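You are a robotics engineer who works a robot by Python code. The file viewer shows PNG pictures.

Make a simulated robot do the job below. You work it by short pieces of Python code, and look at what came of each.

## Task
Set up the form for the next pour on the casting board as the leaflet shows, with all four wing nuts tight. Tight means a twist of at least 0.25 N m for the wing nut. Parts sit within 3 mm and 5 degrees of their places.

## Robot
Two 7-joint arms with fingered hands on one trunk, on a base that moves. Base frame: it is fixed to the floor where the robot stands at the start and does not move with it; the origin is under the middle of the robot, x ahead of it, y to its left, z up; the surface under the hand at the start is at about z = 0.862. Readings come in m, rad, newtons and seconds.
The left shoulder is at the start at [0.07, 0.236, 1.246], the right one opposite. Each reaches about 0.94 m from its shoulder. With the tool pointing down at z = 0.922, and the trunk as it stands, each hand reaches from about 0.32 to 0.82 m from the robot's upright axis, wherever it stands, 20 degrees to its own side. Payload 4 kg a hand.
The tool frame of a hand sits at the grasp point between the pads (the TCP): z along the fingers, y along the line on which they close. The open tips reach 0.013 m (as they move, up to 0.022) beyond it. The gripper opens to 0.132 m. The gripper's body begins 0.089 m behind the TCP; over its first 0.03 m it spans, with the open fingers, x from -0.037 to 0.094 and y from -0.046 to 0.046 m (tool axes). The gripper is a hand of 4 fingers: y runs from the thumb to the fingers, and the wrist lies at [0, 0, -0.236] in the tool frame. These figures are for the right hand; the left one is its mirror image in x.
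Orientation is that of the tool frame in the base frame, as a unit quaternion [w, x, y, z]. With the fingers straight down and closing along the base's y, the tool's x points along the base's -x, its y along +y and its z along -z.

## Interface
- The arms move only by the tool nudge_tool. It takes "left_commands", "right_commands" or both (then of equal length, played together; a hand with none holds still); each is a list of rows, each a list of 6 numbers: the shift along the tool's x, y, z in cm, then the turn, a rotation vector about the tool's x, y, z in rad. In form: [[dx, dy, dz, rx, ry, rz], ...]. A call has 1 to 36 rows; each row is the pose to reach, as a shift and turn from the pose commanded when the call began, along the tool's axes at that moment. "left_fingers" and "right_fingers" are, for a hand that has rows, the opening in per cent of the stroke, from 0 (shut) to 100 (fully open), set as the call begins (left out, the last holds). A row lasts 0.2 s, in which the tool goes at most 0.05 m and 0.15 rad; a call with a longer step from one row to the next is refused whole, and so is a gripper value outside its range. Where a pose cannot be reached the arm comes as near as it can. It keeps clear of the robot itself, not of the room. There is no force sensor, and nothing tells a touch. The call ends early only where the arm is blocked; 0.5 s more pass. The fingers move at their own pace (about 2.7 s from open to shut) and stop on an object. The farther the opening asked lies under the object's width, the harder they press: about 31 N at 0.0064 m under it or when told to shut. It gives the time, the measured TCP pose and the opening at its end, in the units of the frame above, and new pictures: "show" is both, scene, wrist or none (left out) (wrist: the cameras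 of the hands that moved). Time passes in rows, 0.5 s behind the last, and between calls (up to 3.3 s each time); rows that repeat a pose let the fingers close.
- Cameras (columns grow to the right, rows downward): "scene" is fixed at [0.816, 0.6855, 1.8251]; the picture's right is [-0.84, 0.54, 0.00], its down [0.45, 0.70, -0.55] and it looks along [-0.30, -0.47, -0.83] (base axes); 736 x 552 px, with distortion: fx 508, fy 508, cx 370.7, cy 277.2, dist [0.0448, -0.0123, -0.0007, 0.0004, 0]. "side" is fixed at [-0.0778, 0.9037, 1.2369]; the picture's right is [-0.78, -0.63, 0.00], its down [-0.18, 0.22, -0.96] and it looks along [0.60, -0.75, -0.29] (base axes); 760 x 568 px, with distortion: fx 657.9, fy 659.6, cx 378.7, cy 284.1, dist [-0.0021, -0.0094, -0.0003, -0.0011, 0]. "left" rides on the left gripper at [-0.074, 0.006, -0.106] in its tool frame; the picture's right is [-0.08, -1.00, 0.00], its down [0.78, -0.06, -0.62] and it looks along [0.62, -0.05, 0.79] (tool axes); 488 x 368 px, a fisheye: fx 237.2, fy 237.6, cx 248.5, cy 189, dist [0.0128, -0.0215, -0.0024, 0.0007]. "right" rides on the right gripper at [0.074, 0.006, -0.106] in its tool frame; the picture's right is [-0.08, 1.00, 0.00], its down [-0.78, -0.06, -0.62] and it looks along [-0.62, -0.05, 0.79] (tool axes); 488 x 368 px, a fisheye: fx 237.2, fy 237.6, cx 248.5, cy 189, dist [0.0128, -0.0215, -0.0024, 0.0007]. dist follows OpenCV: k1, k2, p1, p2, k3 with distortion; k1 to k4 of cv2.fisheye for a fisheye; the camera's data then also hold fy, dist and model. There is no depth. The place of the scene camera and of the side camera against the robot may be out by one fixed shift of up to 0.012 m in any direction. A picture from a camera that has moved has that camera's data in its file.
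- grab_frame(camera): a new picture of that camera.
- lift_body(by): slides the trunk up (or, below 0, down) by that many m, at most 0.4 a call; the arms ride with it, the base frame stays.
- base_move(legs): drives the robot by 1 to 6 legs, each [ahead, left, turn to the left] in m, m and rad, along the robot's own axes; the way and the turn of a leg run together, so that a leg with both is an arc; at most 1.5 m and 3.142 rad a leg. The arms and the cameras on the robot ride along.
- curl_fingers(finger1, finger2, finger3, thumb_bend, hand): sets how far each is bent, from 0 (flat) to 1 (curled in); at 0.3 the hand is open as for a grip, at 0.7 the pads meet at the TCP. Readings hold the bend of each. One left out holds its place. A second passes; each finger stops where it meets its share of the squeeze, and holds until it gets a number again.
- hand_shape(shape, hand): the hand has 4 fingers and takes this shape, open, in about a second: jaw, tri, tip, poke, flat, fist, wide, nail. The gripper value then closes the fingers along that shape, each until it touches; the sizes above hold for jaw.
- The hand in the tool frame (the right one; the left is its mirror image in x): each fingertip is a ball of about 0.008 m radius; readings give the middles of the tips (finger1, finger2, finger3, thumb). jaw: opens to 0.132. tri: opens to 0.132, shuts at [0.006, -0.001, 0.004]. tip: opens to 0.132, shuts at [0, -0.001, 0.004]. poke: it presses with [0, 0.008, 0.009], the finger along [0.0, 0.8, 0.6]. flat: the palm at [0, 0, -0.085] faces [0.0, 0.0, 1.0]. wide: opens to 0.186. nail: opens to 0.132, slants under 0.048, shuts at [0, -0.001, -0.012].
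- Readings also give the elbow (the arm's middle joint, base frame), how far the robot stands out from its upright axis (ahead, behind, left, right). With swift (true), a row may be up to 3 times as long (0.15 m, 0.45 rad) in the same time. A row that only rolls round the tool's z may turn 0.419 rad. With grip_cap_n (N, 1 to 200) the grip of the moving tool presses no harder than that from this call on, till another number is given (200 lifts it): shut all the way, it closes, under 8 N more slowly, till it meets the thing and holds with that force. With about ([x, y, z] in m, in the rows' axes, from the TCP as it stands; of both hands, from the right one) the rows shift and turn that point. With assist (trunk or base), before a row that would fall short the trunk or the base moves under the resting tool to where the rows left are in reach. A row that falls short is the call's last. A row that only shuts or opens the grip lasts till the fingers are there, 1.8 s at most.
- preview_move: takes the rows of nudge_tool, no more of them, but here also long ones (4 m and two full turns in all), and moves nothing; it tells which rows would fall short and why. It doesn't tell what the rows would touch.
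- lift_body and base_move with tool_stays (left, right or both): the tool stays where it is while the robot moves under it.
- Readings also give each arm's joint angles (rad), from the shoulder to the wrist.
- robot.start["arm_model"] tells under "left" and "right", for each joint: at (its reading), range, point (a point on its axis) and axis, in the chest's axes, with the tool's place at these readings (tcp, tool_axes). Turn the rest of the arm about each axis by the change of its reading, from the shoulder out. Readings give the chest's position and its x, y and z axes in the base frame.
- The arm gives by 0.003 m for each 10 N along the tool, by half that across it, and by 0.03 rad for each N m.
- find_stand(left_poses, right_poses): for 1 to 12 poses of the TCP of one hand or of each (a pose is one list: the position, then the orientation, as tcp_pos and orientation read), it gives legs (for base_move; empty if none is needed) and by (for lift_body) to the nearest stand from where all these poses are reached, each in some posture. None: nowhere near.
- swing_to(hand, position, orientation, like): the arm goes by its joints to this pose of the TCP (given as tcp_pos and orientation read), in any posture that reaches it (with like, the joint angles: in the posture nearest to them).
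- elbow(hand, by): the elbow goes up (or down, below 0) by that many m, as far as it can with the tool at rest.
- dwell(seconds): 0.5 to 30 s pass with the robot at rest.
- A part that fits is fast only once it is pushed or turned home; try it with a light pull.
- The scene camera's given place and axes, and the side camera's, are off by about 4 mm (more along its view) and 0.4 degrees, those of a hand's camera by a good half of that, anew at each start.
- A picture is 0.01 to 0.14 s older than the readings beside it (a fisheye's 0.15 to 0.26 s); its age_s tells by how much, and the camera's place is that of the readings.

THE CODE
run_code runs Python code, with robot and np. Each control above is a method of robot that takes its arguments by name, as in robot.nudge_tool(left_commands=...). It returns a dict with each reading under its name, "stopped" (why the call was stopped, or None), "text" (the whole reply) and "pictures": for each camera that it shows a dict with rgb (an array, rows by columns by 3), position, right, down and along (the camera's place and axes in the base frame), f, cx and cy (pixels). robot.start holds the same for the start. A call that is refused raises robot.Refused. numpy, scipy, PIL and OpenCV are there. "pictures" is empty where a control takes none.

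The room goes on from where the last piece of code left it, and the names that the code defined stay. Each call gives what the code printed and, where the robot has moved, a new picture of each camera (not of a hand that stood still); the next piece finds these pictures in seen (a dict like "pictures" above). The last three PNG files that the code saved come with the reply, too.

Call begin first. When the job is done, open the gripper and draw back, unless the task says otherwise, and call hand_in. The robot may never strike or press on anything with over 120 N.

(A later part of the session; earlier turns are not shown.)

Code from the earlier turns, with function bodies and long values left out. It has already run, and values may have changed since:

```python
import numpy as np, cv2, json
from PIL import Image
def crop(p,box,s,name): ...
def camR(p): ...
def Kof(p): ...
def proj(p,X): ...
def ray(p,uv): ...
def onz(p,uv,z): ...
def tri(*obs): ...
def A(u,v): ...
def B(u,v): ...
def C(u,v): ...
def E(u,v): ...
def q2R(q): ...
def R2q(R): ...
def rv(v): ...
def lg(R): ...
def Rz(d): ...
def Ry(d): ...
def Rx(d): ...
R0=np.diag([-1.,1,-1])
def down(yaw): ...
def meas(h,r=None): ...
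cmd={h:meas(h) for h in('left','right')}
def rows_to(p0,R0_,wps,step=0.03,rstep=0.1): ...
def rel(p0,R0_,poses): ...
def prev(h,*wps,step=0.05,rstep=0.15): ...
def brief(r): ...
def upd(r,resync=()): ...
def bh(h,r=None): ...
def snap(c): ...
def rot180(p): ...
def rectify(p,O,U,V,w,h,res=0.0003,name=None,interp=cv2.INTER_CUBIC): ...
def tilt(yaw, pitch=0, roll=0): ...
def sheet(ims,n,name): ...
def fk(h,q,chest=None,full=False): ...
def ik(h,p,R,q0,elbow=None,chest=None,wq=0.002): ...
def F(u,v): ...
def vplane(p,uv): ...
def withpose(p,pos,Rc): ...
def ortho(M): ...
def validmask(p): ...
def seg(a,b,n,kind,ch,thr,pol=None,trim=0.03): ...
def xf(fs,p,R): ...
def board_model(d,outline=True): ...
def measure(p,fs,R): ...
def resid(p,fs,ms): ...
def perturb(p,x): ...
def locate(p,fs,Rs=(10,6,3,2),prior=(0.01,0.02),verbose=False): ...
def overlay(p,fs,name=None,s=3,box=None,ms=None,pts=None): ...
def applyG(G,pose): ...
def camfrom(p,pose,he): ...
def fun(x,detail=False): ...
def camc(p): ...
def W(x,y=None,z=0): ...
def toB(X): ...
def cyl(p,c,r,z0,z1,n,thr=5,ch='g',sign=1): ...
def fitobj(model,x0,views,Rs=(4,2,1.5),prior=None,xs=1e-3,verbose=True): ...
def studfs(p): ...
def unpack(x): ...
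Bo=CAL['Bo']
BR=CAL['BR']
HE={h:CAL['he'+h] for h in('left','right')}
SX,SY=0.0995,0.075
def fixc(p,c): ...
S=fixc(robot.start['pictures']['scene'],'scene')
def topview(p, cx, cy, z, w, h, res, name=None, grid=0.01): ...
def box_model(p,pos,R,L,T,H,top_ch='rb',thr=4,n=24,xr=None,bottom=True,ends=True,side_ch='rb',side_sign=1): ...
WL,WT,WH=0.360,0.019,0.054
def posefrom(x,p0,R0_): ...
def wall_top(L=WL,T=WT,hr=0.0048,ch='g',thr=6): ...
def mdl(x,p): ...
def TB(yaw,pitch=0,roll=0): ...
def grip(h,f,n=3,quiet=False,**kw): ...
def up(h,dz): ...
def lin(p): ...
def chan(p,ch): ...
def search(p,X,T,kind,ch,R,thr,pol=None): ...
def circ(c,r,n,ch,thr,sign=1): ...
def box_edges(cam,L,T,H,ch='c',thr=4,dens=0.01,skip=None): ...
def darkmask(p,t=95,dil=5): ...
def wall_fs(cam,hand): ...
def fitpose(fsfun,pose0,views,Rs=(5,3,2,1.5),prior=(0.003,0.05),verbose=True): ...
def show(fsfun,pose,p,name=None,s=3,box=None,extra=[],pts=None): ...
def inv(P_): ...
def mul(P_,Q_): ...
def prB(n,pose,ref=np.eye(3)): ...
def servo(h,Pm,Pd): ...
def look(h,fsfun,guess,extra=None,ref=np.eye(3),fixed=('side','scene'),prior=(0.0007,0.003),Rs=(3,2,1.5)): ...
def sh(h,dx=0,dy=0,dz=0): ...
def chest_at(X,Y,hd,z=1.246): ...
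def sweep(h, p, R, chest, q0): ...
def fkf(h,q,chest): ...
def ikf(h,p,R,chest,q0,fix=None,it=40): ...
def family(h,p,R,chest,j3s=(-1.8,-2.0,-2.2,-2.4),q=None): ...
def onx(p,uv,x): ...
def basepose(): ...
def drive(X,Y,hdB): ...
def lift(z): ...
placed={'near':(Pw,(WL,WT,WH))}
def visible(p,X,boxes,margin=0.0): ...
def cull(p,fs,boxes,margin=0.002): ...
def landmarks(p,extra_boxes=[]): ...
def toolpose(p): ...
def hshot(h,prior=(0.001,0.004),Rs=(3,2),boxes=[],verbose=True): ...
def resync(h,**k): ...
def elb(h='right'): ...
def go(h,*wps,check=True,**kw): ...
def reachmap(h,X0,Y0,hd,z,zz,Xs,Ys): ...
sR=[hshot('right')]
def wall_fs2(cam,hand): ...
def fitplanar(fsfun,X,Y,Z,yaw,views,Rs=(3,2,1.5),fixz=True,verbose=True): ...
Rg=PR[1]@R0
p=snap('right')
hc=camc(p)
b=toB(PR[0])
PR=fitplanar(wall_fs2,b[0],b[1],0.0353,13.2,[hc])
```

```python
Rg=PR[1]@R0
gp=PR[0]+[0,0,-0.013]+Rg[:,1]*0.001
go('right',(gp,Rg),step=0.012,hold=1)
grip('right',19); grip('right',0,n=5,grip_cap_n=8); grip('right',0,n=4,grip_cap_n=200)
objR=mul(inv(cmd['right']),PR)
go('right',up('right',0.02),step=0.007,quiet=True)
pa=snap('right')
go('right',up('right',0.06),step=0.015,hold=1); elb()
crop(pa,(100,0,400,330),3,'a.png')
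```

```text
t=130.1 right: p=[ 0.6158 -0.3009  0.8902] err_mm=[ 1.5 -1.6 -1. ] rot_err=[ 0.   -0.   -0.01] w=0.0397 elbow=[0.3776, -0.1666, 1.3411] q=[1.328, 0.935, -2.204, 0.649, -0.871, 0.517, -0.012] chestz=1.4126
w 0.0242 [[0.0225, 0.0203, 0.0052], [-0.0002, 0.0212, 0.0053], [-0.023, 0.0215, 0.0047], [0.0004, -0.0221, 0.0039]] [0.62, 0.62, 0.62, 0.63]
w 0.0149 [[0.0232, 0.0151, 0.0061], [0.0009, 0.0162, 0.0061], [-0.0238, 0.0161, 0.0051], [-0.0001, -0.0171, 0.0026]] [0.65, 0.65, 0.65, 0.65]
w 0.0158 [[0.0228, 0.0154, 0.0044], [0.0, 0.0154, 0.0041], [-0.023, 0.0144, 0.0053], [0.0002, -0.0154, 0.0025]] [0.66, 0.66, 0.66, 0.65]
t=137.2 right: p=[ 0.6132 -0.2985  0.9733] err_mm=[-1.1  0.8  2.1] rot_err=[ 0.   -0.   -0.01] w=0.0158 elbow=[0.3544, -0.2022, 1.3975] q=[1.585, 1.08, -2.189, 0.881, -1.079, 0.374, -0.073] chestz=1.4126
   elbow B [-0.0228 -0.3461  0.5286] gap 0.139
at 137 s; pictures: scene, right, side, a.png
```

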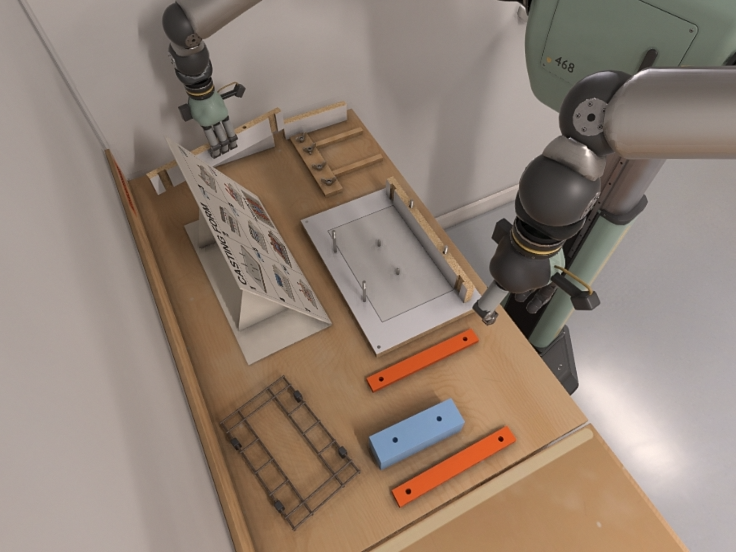

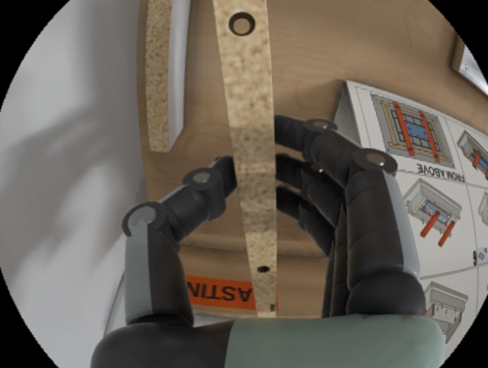

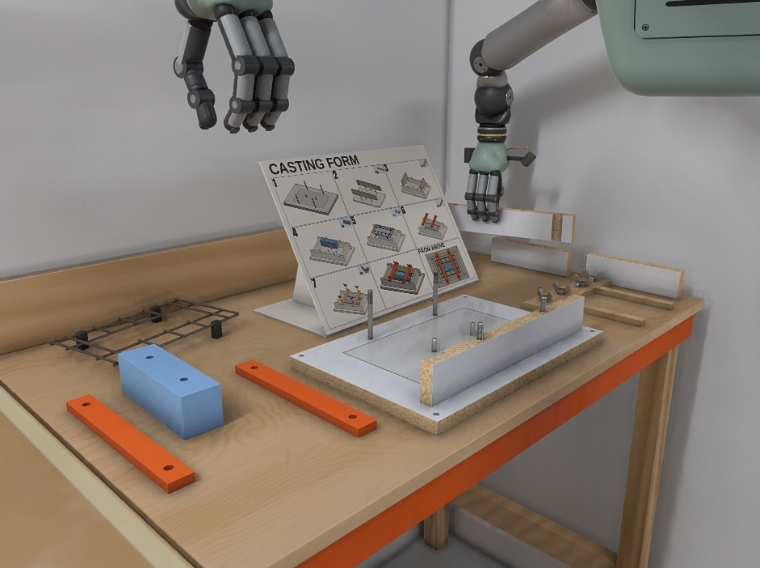

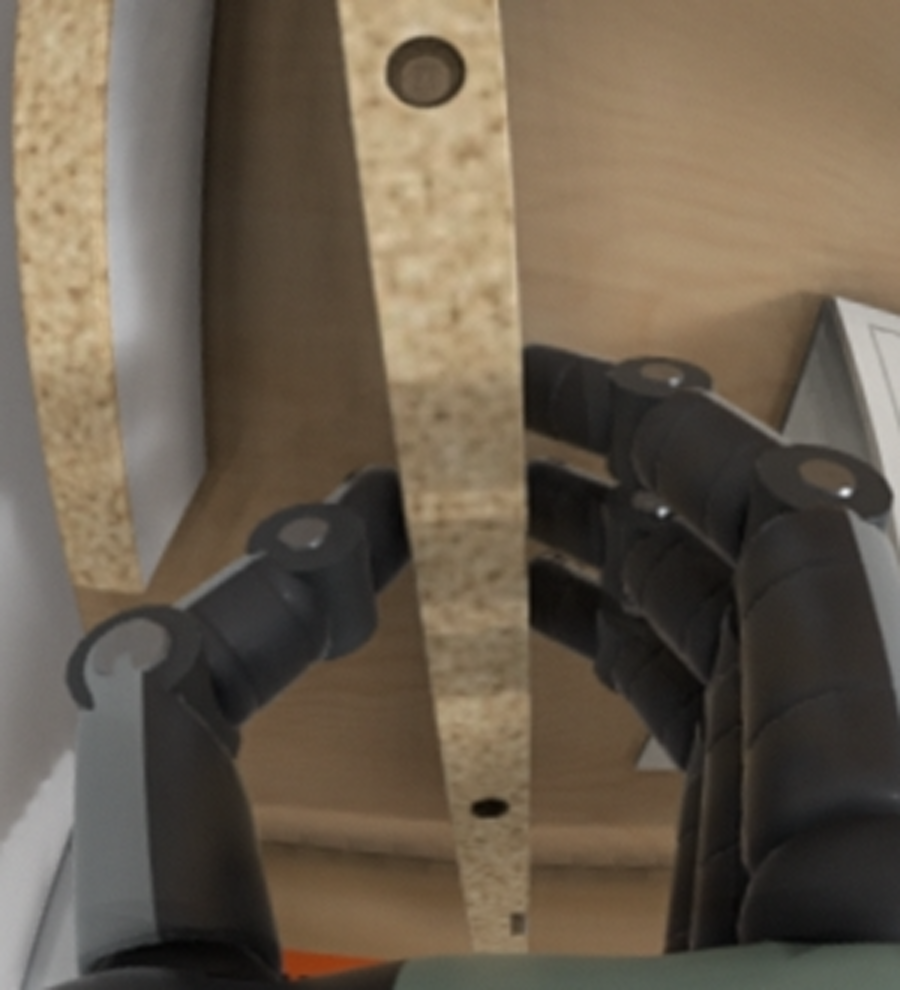

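```python
go('right',(W(0.13,-0.425,0.125),TB(10)),step=0.02); elb()
go('right',(W(0.055,-0.40,0.14),TB(10)),step=0.02); elb()
go('right',(W(0.045,-0.30,0.142),TB(40)),step=0.02,rstep=0.07); elb()
go('right',(W(0.05,-0.16,0.145),TB(90)),step=0.02,rstep=0.07); elb()
go('right',(W(SX,0,0.135),TB(90)),step=0.02,hold=3); elb()
def look(h,fsfun,guess,ref=np.eye(3),fixed=('side','scene'),prior=(0.001,0.004),Rs=(3,2,1.5),dims=None):
    hl=hshot(h,prior=prior,boxes=[(guess,dims)] if dims else [])
    a=fitpose(fsfun,guess,[hl],Rs=Rs); prB('hand ',a,ref)
    fx=[fixc(snap(c),c) for c in fixed]
    if fx:
        b=fitpose(fsfun,a,fx,Rs=(2,1.5)); prB('fixed',b,ref)
        c=fitpose(fsfun,a,[hl]+fx,Rs=(2,1.5)); prB('all  ',c,ref)
    else: c=a
    return c,hl,fx
Pm,hl,fx=look('right',wall_fs,mul(cmd['right'],objR),Rz(90),Rs=(5,3,2,1.5),dims=(WL,WT,WH))
show(wall_fs,Pm,hl,'a.png',s=3,box=(0,0,400,368),extra=landmarks(hl,[(Pm,(WL,WT,WH))])); show(wall_fs,Pm,fx[0],'b.png',s=5); show(wall_fs,Pm,fx[1],'c.png',s=5)
```

```text
t=139.3 right: p=[ 0.499  -0.2952  0.9939] err_mm=[0.3 0.5 0. ] rot_err=[-0.23 -0.01 -0.14] w=0.0152 elbow=[0.2271, -0.2725, 1.4072] q=[1.738, 1.513, -2.089, 1.433, -1.22, 0.052, 0.01] chestz=1.4114
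   elbow B [-0.1426 -0.4285  0.5383] gap 0.057
t=140.8 right: p=[ 0.4259 -0.2619  1.0109] err_mm=[-0.6  1.6  2. ] rot_err=[-0.22 -0.12 -0.14] w=0.0152 elbow=[0.1499, -0.2886, 1.3953] q=[1.754, 1.745, -1.997, 1.77, -1.332, -0.086, 0.103] chestz=1.4112
   elbow B [-0.2179 -0.4521  0.5264] gap 0.033
t=142.8 right: p=[ 0.4262 -0.1633  1.0121] err_mm=[-0.2 -0.3  1.2] rot_err=[ 0.03 -0.11 -0.2 ] w=0.0152 elbow=[0.185, -0.2868, 1.4011] q=[1.688, 1.655, -1.967, 2.03, -1.319, -0.133, -0.082] chestz=1.4103
   elbow B [-0.1831 -0.4468  0.5322] gap 0.038
t=145.9 right: p=[ 0.4449 -0.0233  1.0128] err_mm=[-0.1  0.8 -1.1] rot_err=[-0.24  0.09  0.18] w=0.0152 elbow=[0.2943, -0.2475, 1.4133] q=[1.656, 1.306, -1.995, 2.183, -1.278, -0.178, -0.471] chestz=1.4172
   elbow B [-0.0782 -0.397   0.5444] gap 0.088
t=148.4 right: p=[0.5063 0.1313 1.0017] err_mm=[-3.6  1.  -2.2] rot_err=[-0.16  0.01  0.02] w=0.0153 elbow=[0.425, -0.1218, 1.4101] q=[1.58, 0.787, -1.915, 1.955, -1.257, -0.124, -0.168] chestz=1.4183
   elbow B [ 0.0396 -0.2592  0.5412] gap 0.226
60 (40, 0.15496342423685752) [-0.  -0.1 -0. ] [-0.34  0.16  0.21]
fit [(84, 0.16)]
hand  [ 98.1   -1.98 148.19] rot(B) [-0.2  -1.81 -0.05]
fit [(119, 0.15), (96, 0.1)]
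fixed [ 97.03  -1.44 147.34] rot(B) [-0.32 -1.58 -0.12]
fit [(81, 0.32), (119, 0.2), (95, 0.36)]
all   [ 98.13  -1.96 147.14] rot(B) [-0.23 -1.23  0.06]
at 148 s; pictures: scene, right, side, a.png, b.png, c.png
```

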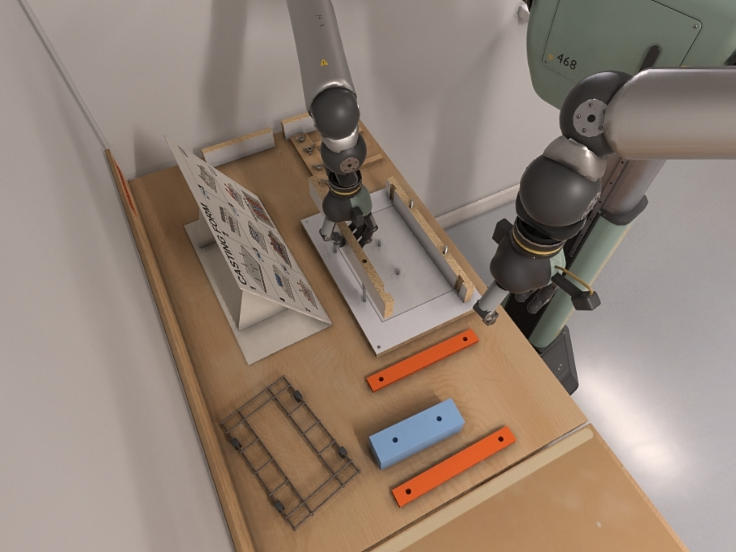

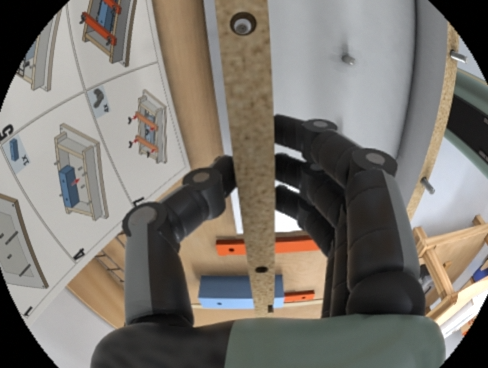

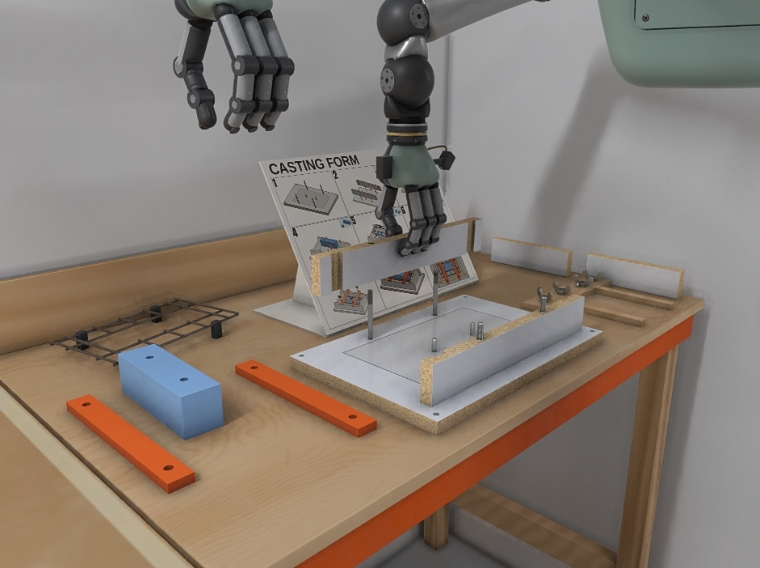

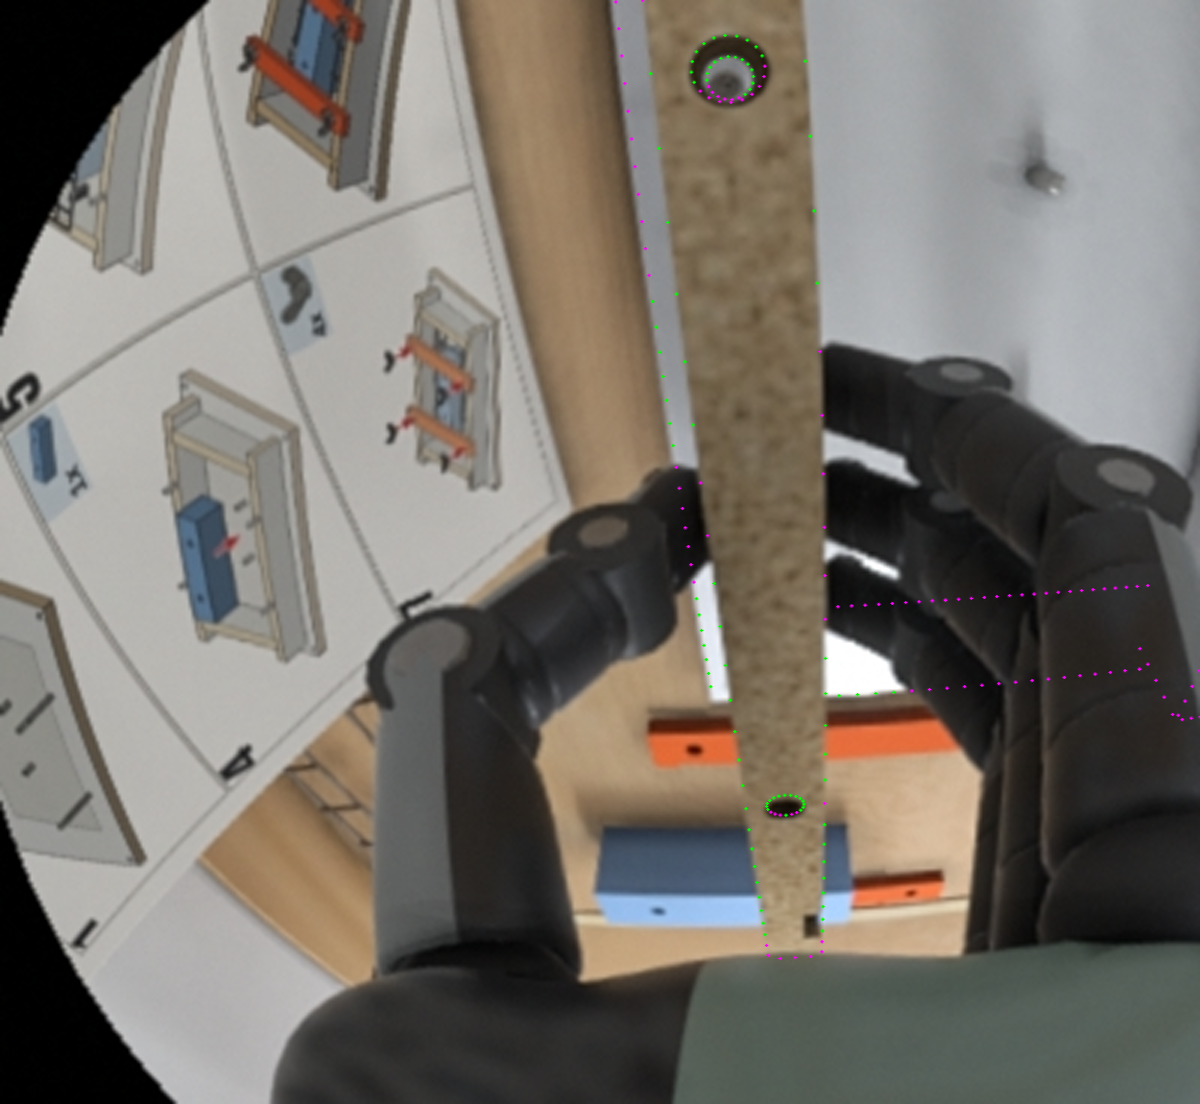

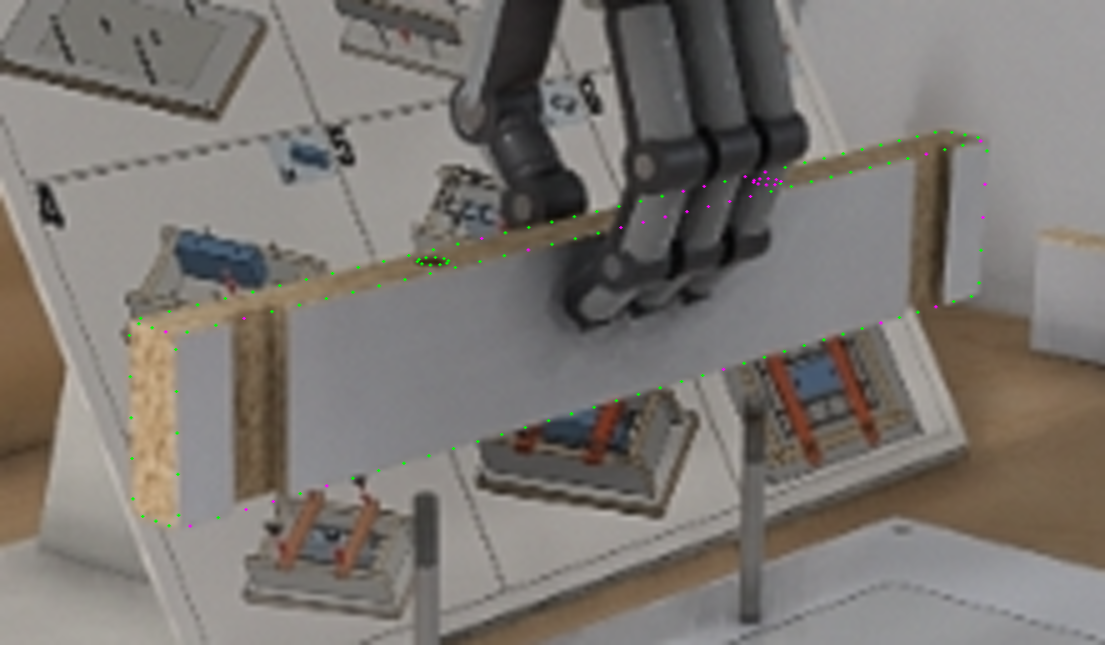

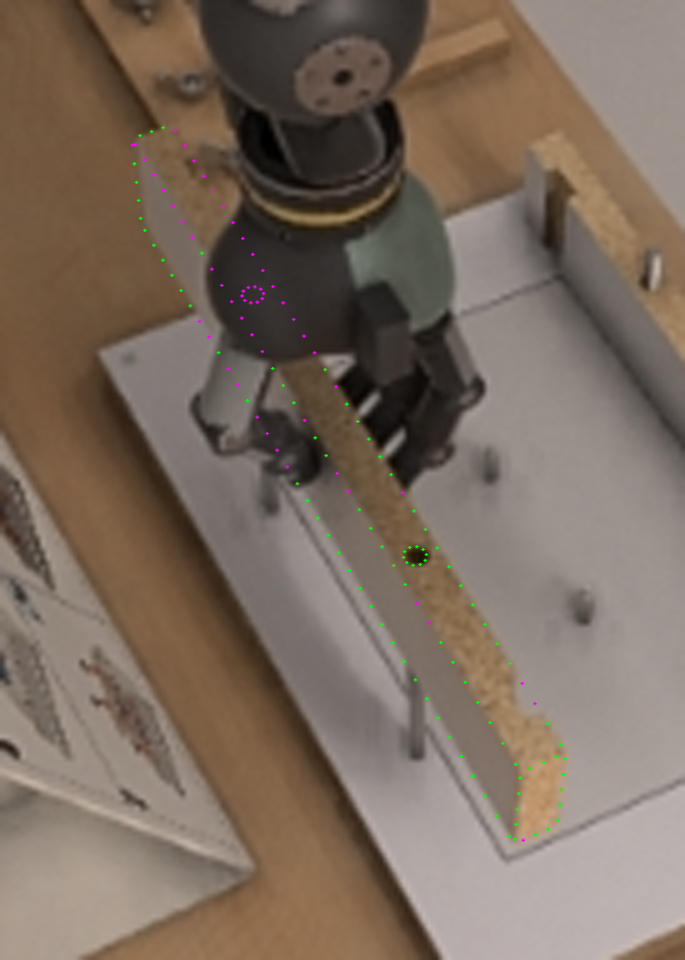

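```python
HR=0.0049
def wall_fs(cam,hand):
    fs=box_edges(cam,WL,WT,WH)
    for s in(-1,1):
        fs.append(circ([s*0.075,0,0],HR,20 if hand else 10,'l',3))
        if hand and abs(cam[0]-s*0.075)<0.012: fs.append(circ([s*0.075,0,-WH],HR,20,'l',3,-1))
    return fs
def PB(X,Y,Z,rx=0,ry=0,rz=0,ref=np.eye(3)): return W(X/1000,Y/1000,Z/1000),BR@rv(np.radians([rx,ry,rz]))@ref
Pm=PB(97.6,-1.7,147.7,-0.27,-1.7,-0.08,Rz(90)); Pd=PB(99.5,0,134,ref=Rz(90))
go('right',servo('right',Pm,Pd),step=0.006,rstep=0.015,hold=3)
Pm,hl,fx=look('right',wall_fs,Pd,Rz(90),dims=(WL,WT,WH))
overlay(hl,[],'a.png',s=12,box=(207,0,277,60),pts=[W(SX,-SY,0.077)])
```

```text
t=149.8 right: p=[0.5112 0.1333 0.9898] err_mm=[-0.4  1.4 -0.3] rot_err=[-0.61 -0.28 -0.14] w=0.0151 elbow=[0.4264, -0.1171, 1.4009] q=[1.552, 0.768, -1.92, 1.901, -1.237, -0.11, -0.201] chestz=1.4183
63 (64, 0.07026178453499732) [ 0.2  0.  -1.9] [-0.25 -0.17 -0.  ]
fit [(88, 0.08)]
hand  [100.98   0.54 132.94] rot(B) [-0.1  -0.14 -0.21]
fit [(116, 0.15), (101, 0.2)]
fixed [100.63   0.96 133.65] rot(B) [-0.26 -1.32 -0.18]
fit [(88, 0.16), (111, 0.16), (100, 0.29)]
all   [100.95   0.55 133.46] rot(B) [-0.31 -0.38 -0.22]
at 150 s; pictures: scene, right, side, a.png
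```

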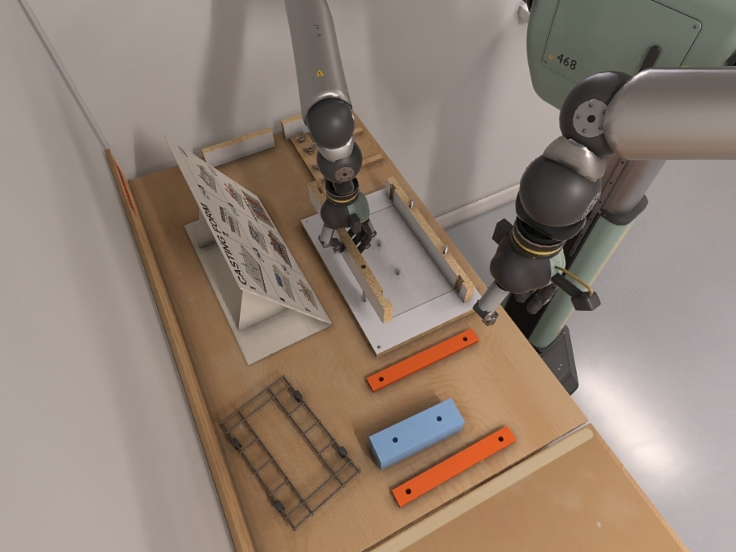

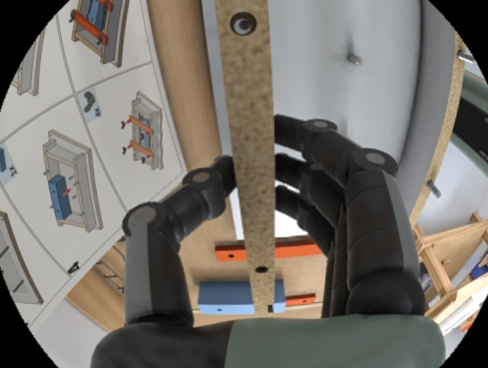

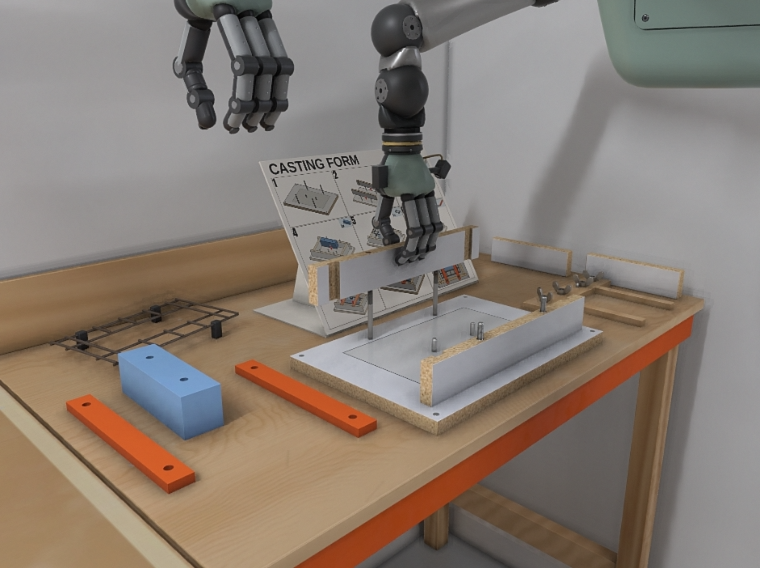

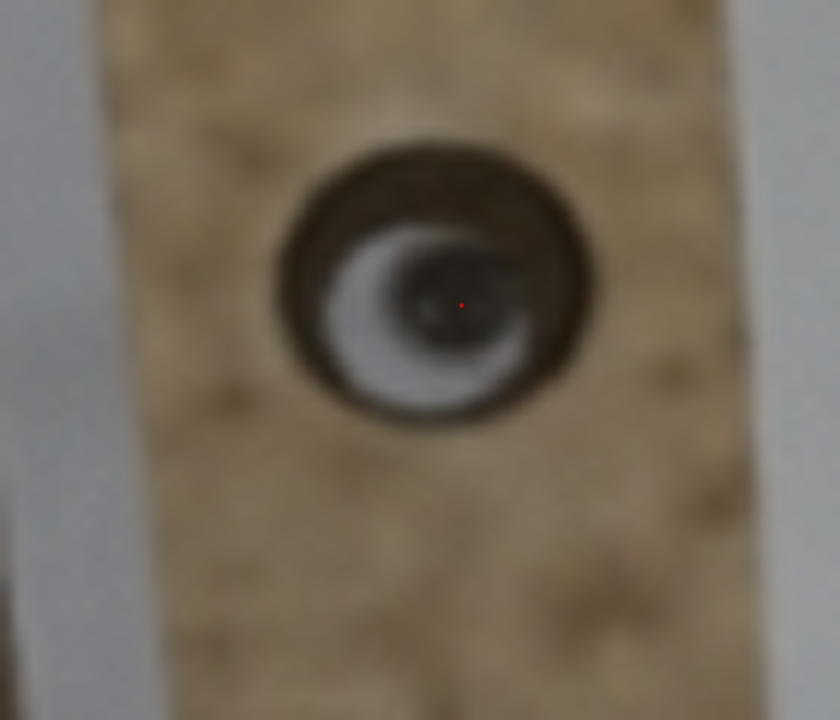

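```python
def rotB(h,rx=0,ry=0,rz=0,about=None,d=(0,0,0)):
    Rr=BR@rv(np.radians([rx,ry,rz]))@BR.T; c=cmd[h][0] if about is None else about
    return (c+Rr@(cmd[h][0]-c)+BR@np.array(d)/1000,Rr@cmd[h][1])
go('right',rotB('right',0.15,0,0.2,about=W(SX,0,0.08),d=(-1.4,-0.8,0)),hold=3)
Pm,hl,fx=look('right',wall_fs,Pd,Rz(90),dims=(WL,WT,WH))
overlay(hl,[],'a.png',s=12,box=(207,0,277,60),pts=[W(SX,-SY,0.077)])
```

```text
t=150.7 right: p=[0.511  0.132  0.9898] err_mm=[ 0.9  0.9 -0.3] rot_err=[-0.76 -0.26 -0.34] w=0.0148 elbow=[0.4275, -0.1167, 1.4029] q=[1.552, 0.771, -1.92, 1.908, -1.237, -0.112, -0.199] chestz=1.4183
66 (66, 0.07378520672781783) [ 0.2  0.1 -1.4] [-0.39 -0.13 -0.22]
fit [(89, 0.11)]
hand  [100.4   -0.52 132.85] rot(B) [-0.04  0.63  0.01]
fit [(111, 0.12), (85, 0.18)]
fixed [100.04  -0.02 133.89] rot(B) [-0.36  0.49  0.05]
fit [(90, 0.22), (110, 0.15), (87, 0.24)]
all   [100.35  -0.46 133.62] rot(B) [-0.38  0.57  0.03]
at 151 s; pictures: scene, side, a.png
```

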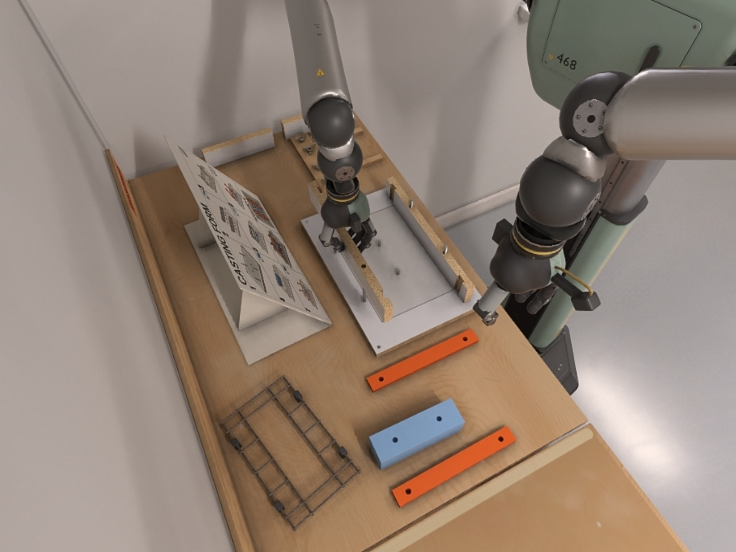

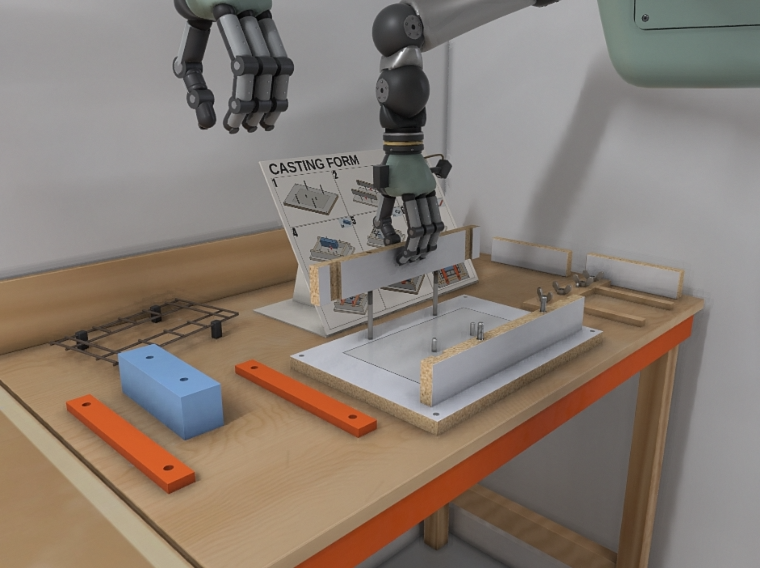

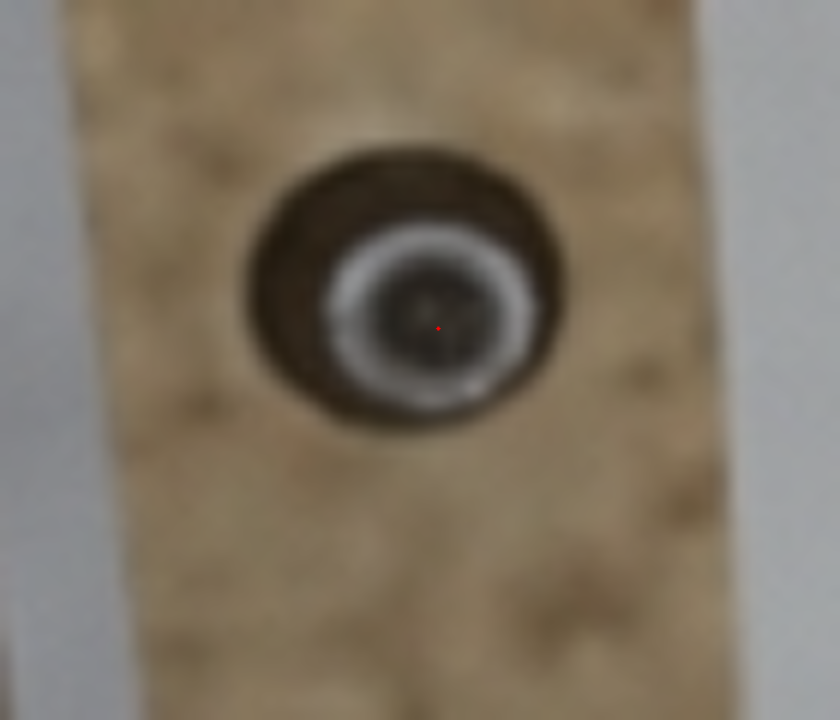

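```python
go('right',sh('right',0,0,-12),step=0.002,hold=1)
Pm,hl,fx=look('right',wall_fs,PB(99.8,0,121.5,0,0.3,0,Rz(90)),Rz(90),dims=(WL,WT,WH))
a=overlay(hl,[],None,s=10,box=(207,0,277,60),pts=[W(SX,-SY,0.077)])
if abs(toB(Pm[0])[2]-0.1215)<0.002:
    go('right',rotB('right',0.1,-0.3,0,about=W(SX,0,0.075),d=(0,0,-30)),step=0.004,hold=1)
    Pm,hl,fx=look('right',wall_fs,PB(99.5,0,91.5,0,0,0,Rz(90)),Rz(90),dims=(WL,WT,WH))
Image.fromarray(a).save('a.png')
```

```text
t=152.2 right: p=[0.5116 0.1316 0.9765] err_mm=[ 1.5  0.5 -1.6] rot_err=[-0.76 -0.26 -0.34] w=0.0148 elbow=[0.4247, -0.1153, 1.3952] q=[1.527, 0.766, -1.927, 1.887, -1.216, -0.127, -0.215] chestz=1.4183
69 (67, 0.06464387898515073) [ 0.3  0.  -0.1] [-0.51 -0.17 -0.25]
fit [(86, 0.11)]
hand  [100.69  -0.76 122.02] rot(B) [-0.18  0.69 -0.02]
fit [(119, 0.15), (98, 0.12)]
fixed [100.46  -0.32 121.4 ] rot(B) [-0.33  0.65  0.06]
fit [(86, 0.21), (121, 0.22), (99, 0.13)]
all   [100.67  -0.7  121.51] rot(B) [-0.28  0.8   0.02]
t=154.2 right: p=[0.5092 0.1316 0.9464] err_mm=[-0.8  0.5 -1.7] rot_err=[-0.18  0.01 -0.18] w=0.0148 elbow=[0.4265, -0.1176, 1.377] q=[1.468, 0.752, -1.943, 1.838, -1.159, -0.168, -0.255] chestz=1.4183
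72 (63, 0.05540257431396955) [ 0.7 -0.  -1.2] [-0.12 -0.03 -0.17]
fit [(72, 0.09)]
hand  [100.55  -0.24  91.16] rot(B) [0.38 0.34 0.09]
fit [(107, 0.14), (90, 0.13)]
fixed [100.42   0.12  91.78] rot(B) [0.05 0.79 0.08]
fit [(72, 0.11), (111, 0.17), (89, 0.12)]
all   [100.53  -0.17  91.65] rot(B) [0.04 0.89 0.08]
at 154 s; pictures: scene, right, side, a.png
```

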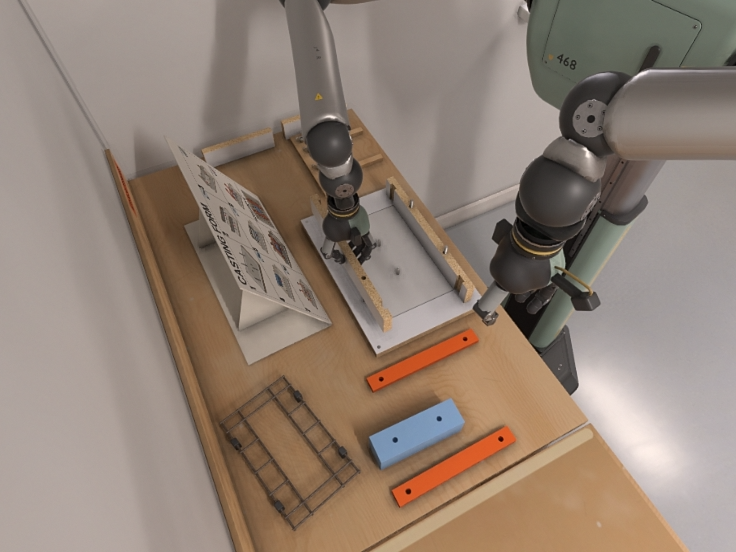

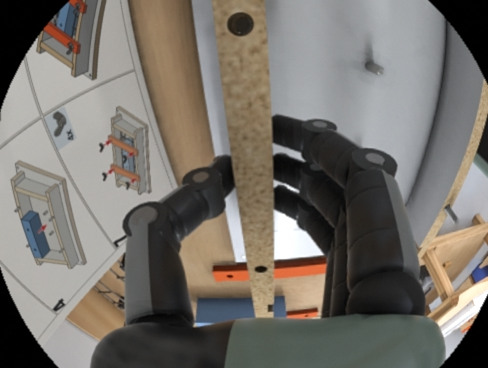

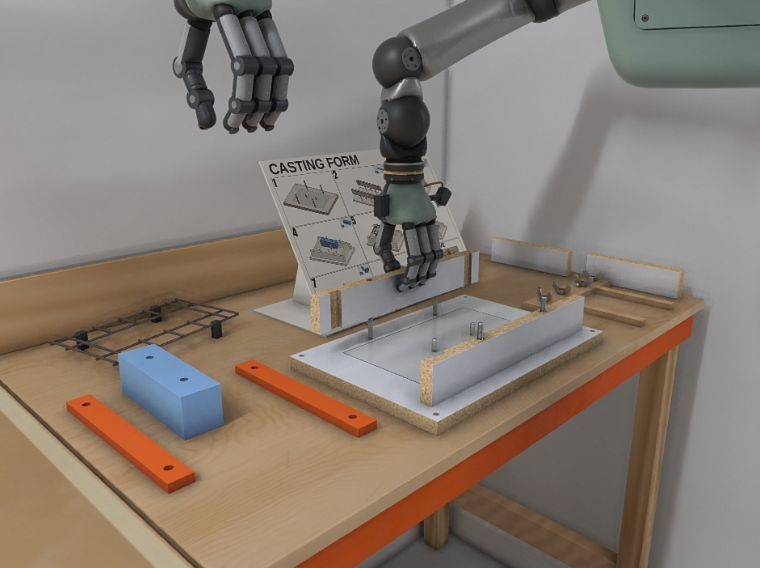

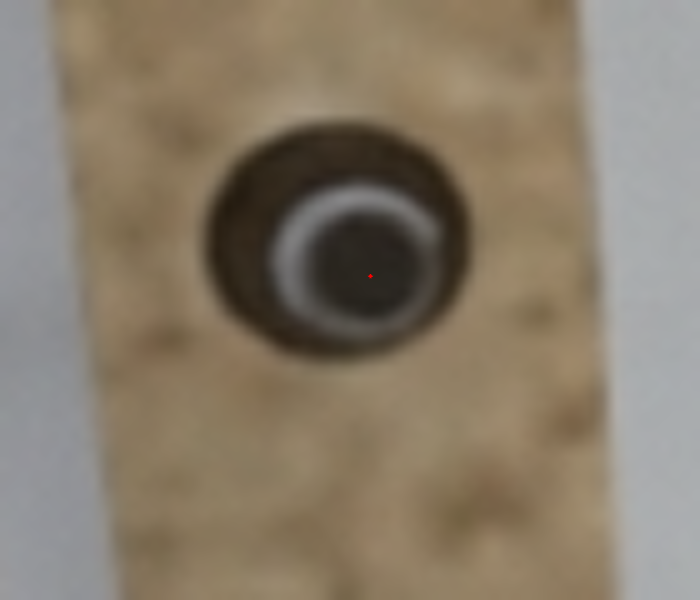

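```python
go('right',rotB('right',0,-0.4,0,about=W(SX,0,0.06),d=(-0.4,-0.3,-20)),step=0.004,hold=1)
Pm,hl,fx=look('right',wall_fs,PB(99.8,0,71.5,0,0.3,0,Rz(90)),Rz(90),dims=(WL,WT,WH))
dz=toB(Pm[0])[2]*1000-54.2
go('right',sh('right',0,0,-dz),step=0.003,hold=1)
Pm,hl,fx=look('right',wall_fs,PB(99.8,0,54.4,0,0.3,0,Rz(90)),Rz(90),dims=(WL,WT,WH))
assert toB(Pm[0])[2]<0.056
grip('right',30,n=4)
go('right',sh('right',0,0,90),step=0.02,quiet=True)
go('right',(W(0.01,-0.10,0.15),TB(90,10)),f=100,hold=6); elb()
fx=[fixc(snap(c),c) for c in('side','scene')]
Pf=fitpose(wall_fs,Pm,fx,Rs=(2,1.5)); prB('far wall',Pf,Rz(90))
placed['far']=(Pf,(WL,WT,WH))
hl=hshot('right'); vA=hl
topview(hl,0,0,0.0543,0.42,0.28,0.0003,'a.png')
```

```text
t=155.8 right: p=[0.5094 0.1308 0.9255] err_mm=[ 0.  -0.  -2.6] rot_err=[-0.33 -0.07 -0.26] w=0.0148 elbow=[0.4281, -0.1083, 1.3673] q=[1.449, 0.735, -1.979, 1.81, -1.112, -0.188, -0.269] chestz=1.416
75 (64, 0.08348696549809614) [ 1.1  0.  -1.2] [-0.18 -0.   -0.18]
fit [(78, 0.2)]
hand  [100.41  -0.57  71.52] rot(B) [0.01 0.75 0.03]
fit [(111, 0.17), (89, 0.2)]
fixed [100.18  -0.3   71.59] rot(B) [-0.09  0.47  0.1 ]
fit [(77, 0.18), (111, 0.19), (91, 0.17)]
all   [100.39  -0.54  71.53] rot(B) [-0.07  0.78  0.05]
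t=157.3 right: p=[0.5107 0.131  0.9106] err_mm=[ 1.3  0.2 -0.2] rot_err=[-0.4   0.02 -0.1 ] w=0.0149 elbow=[0.429, -0.1036, 1.3635] q=[1.417, 0.721, -1.988, 1.775, -1.082, -0.202, -0.291] chestz=1.416
78 (60, 0.08338731515291277) [1.6 0.  0.2] [-0.1   0.02 -0.08]
fit [(60, 0.22)]
hand  [100.66   0.08  54.91] rot(B) [ 0.61  1.22 -0.04]
fit [(99, 0.18), (91, 0.22)]
fixed [100.27  -0.03  55.04] rot(B) [0.15 1.48 0.03]
fit [(61, 0.3), (98, 0.21), (92, 0.24)]
all   [100.6    0.03  54.98] rot(B) [ 0.15  1.86 -0.  ]
w 0.0394 [[0.0231, 0.0276, 0.0055], [-0.0004, 0.0275, 0.0051], [-0.0228, 0.0274, 0.0049], [-0.0005, -0.0289, 0.0043]] [0.58, 0.58, 0.58, 0.58]
t=163.2 right: p=[0.4114 0.0411 1.0176] err_mm=[ 0.3  1.6 -1.3] rot_err=[-0.33 -0.06  0.08] w=0.1314 elbow=[0.3932, -0.1586, 1.4384] q=[1.724, 0.915, -2.135, 2.299, -1.354, -0.215, 0.035] chestz=1.422
   elbow B [ 0.0116 -0.2989  0.5695] gap 0.186
fit [(137, 0.29), (117, 0.12)]
far wall [100.08   0.15  54.49] rot(B) [-0.05  1.98 -0.05]
83 (220, 0.15412772021223825) [-0.3  0.4 -1.7] [-0.18  0.02  0.1 ]
at 163 s; pictures: scene, right, side, a.png
```

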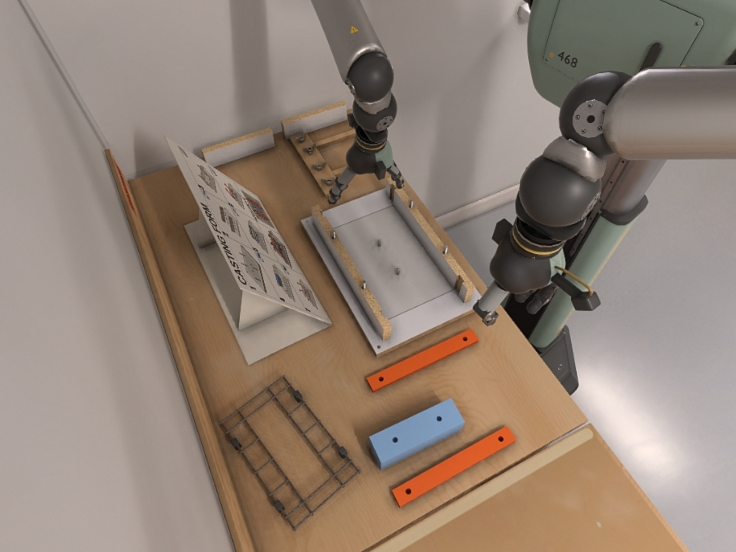

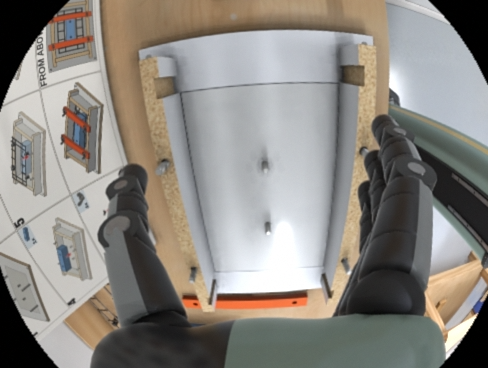

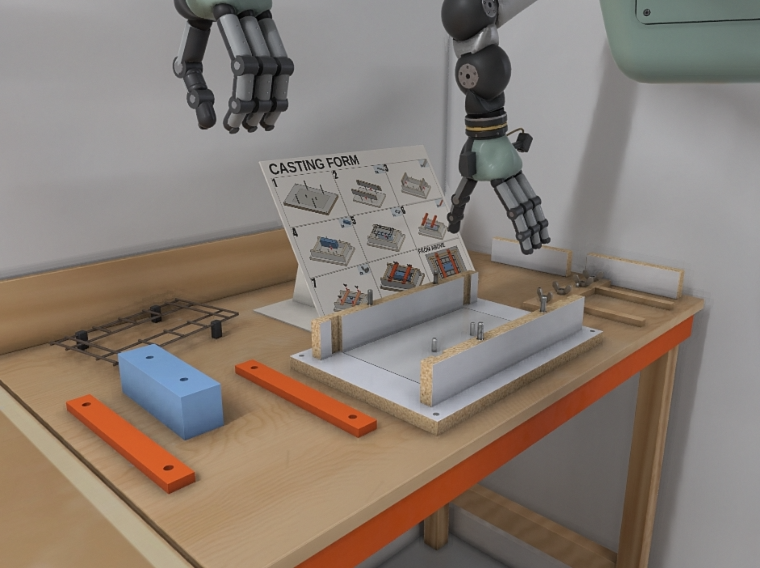

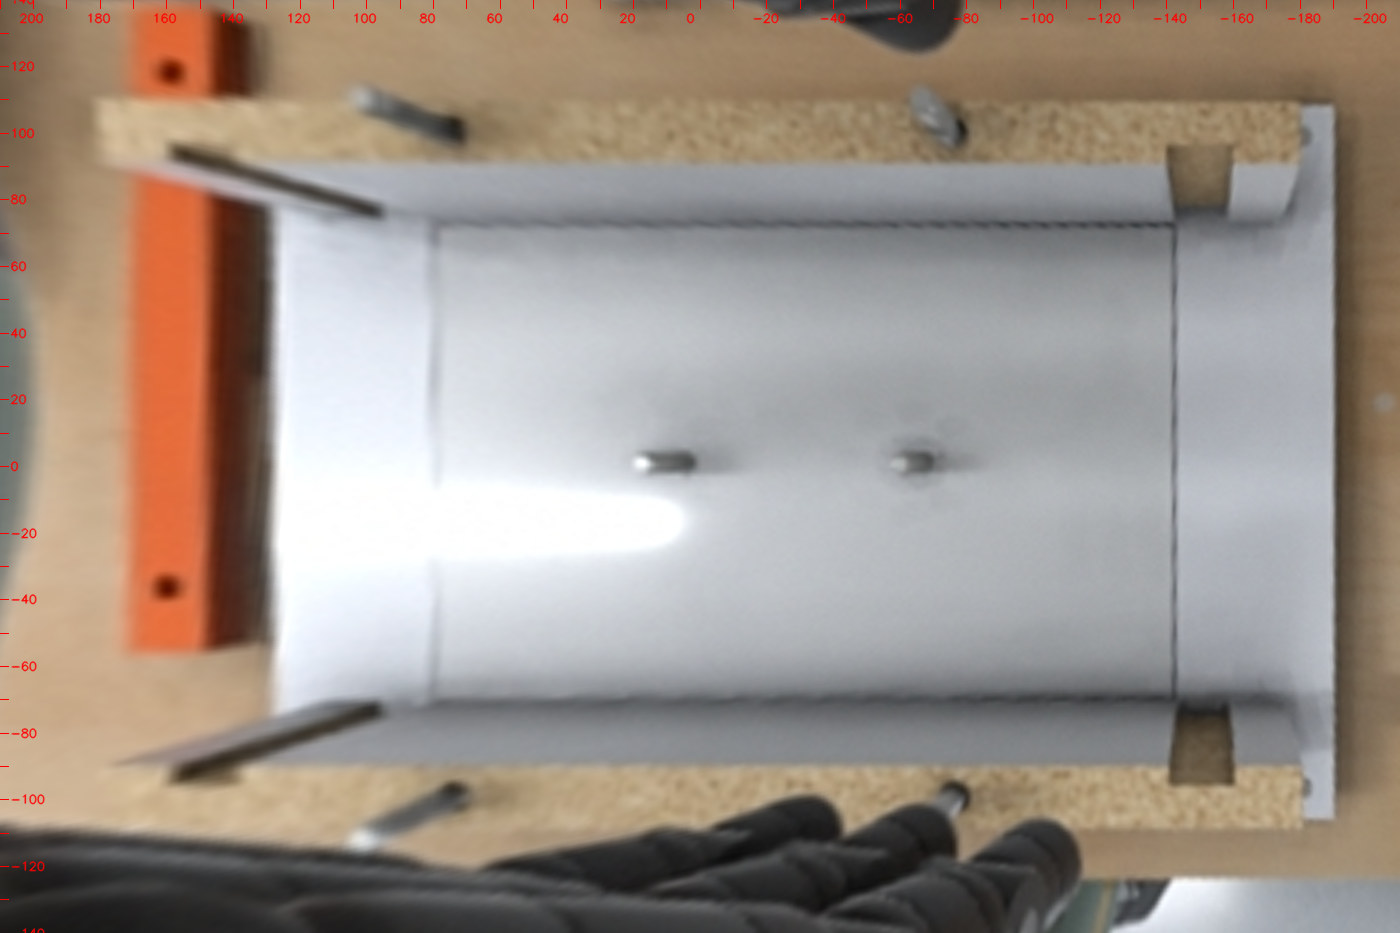

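```python
placed['far']=(PB(100.2,0.1,54.3,ref=Rz(90)),(WL,WT,WH)); placed['near']=(PB(-99.2,-0.6,54.3,ref=Rz(-90)),(WL,WT,WH))
go('right',(W(0.06,-0.25,0.15),TB(45)),f=23,quiet=True); elb()
go('right',(W(0.15,-0.44,0.12),TB(0)),hold=3); elb()
p=snap('right'); p['mask']=darkmask(p); vB=camc(p)
pt_=withpose(p,*HE['right'])
im=cv2.resize(p['rgb'][100:368,60:330],None,fx=4,fy=4,interpolation=cv2.INTER_CUBIC)
for Y,col in ((-0.555,(255,0,0)),(-0.565,(0,255,0)),(-0.575,(0,0,255)),(-0.585,(255,0,255))):
    for u in proj(vB,W(np.array([[0.491,Y,z] for z in np.arange(-0.02,0.3,0.01)]))): cv2.circle(im,(int((u[0]-60+.5)*4),int((u[1]-100+.5)*4)),1,col,-1)
Image.fromarray(im).save('a.png')
q=sR[1]; im=cv2.resize(q['rgb'][200:340,140:260],None,fx=8,fy=8,interpolation=cv2.INTER_CUBIC)
for Y,col in ((-0.555,(255,0,0)),(-0.565,(0,255,0)),(-0.575,(0,0,255)),(-0.585,(255,0,255))):
    for u in proj(q,W(np.array([[0.491,Y,z] for z in np.arange(-0.2,0.3,0.01)]))): cv2.circle(im,(int((u[0]-140+.5)*8),int((u[1]-200+.5)*8)),2,col,-1)
Image.fromarray(im).save('b.png')
```

```text
elbow B [-0.1415 -0.4307  0.5453] gap 0.054
t=168.2 right: p=[ 0.5179 -0.3132  0.9898] err_mm=[ 0.7 -0.6  0.9] rot_err=[-0.58 -0.09 -0.12] w=0.0305 elbow=[0.2558, -0.2638, 1.4144] q=[1.592, 1.428, -2.023, 1.281, -1.152, 0.113, 0.136] chestz=1.4258
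   elbow B [-0.1149 -0.417   0.5455] gap 0.068
at 168 s; pictures: scene, right, side, a.png, b.png
```

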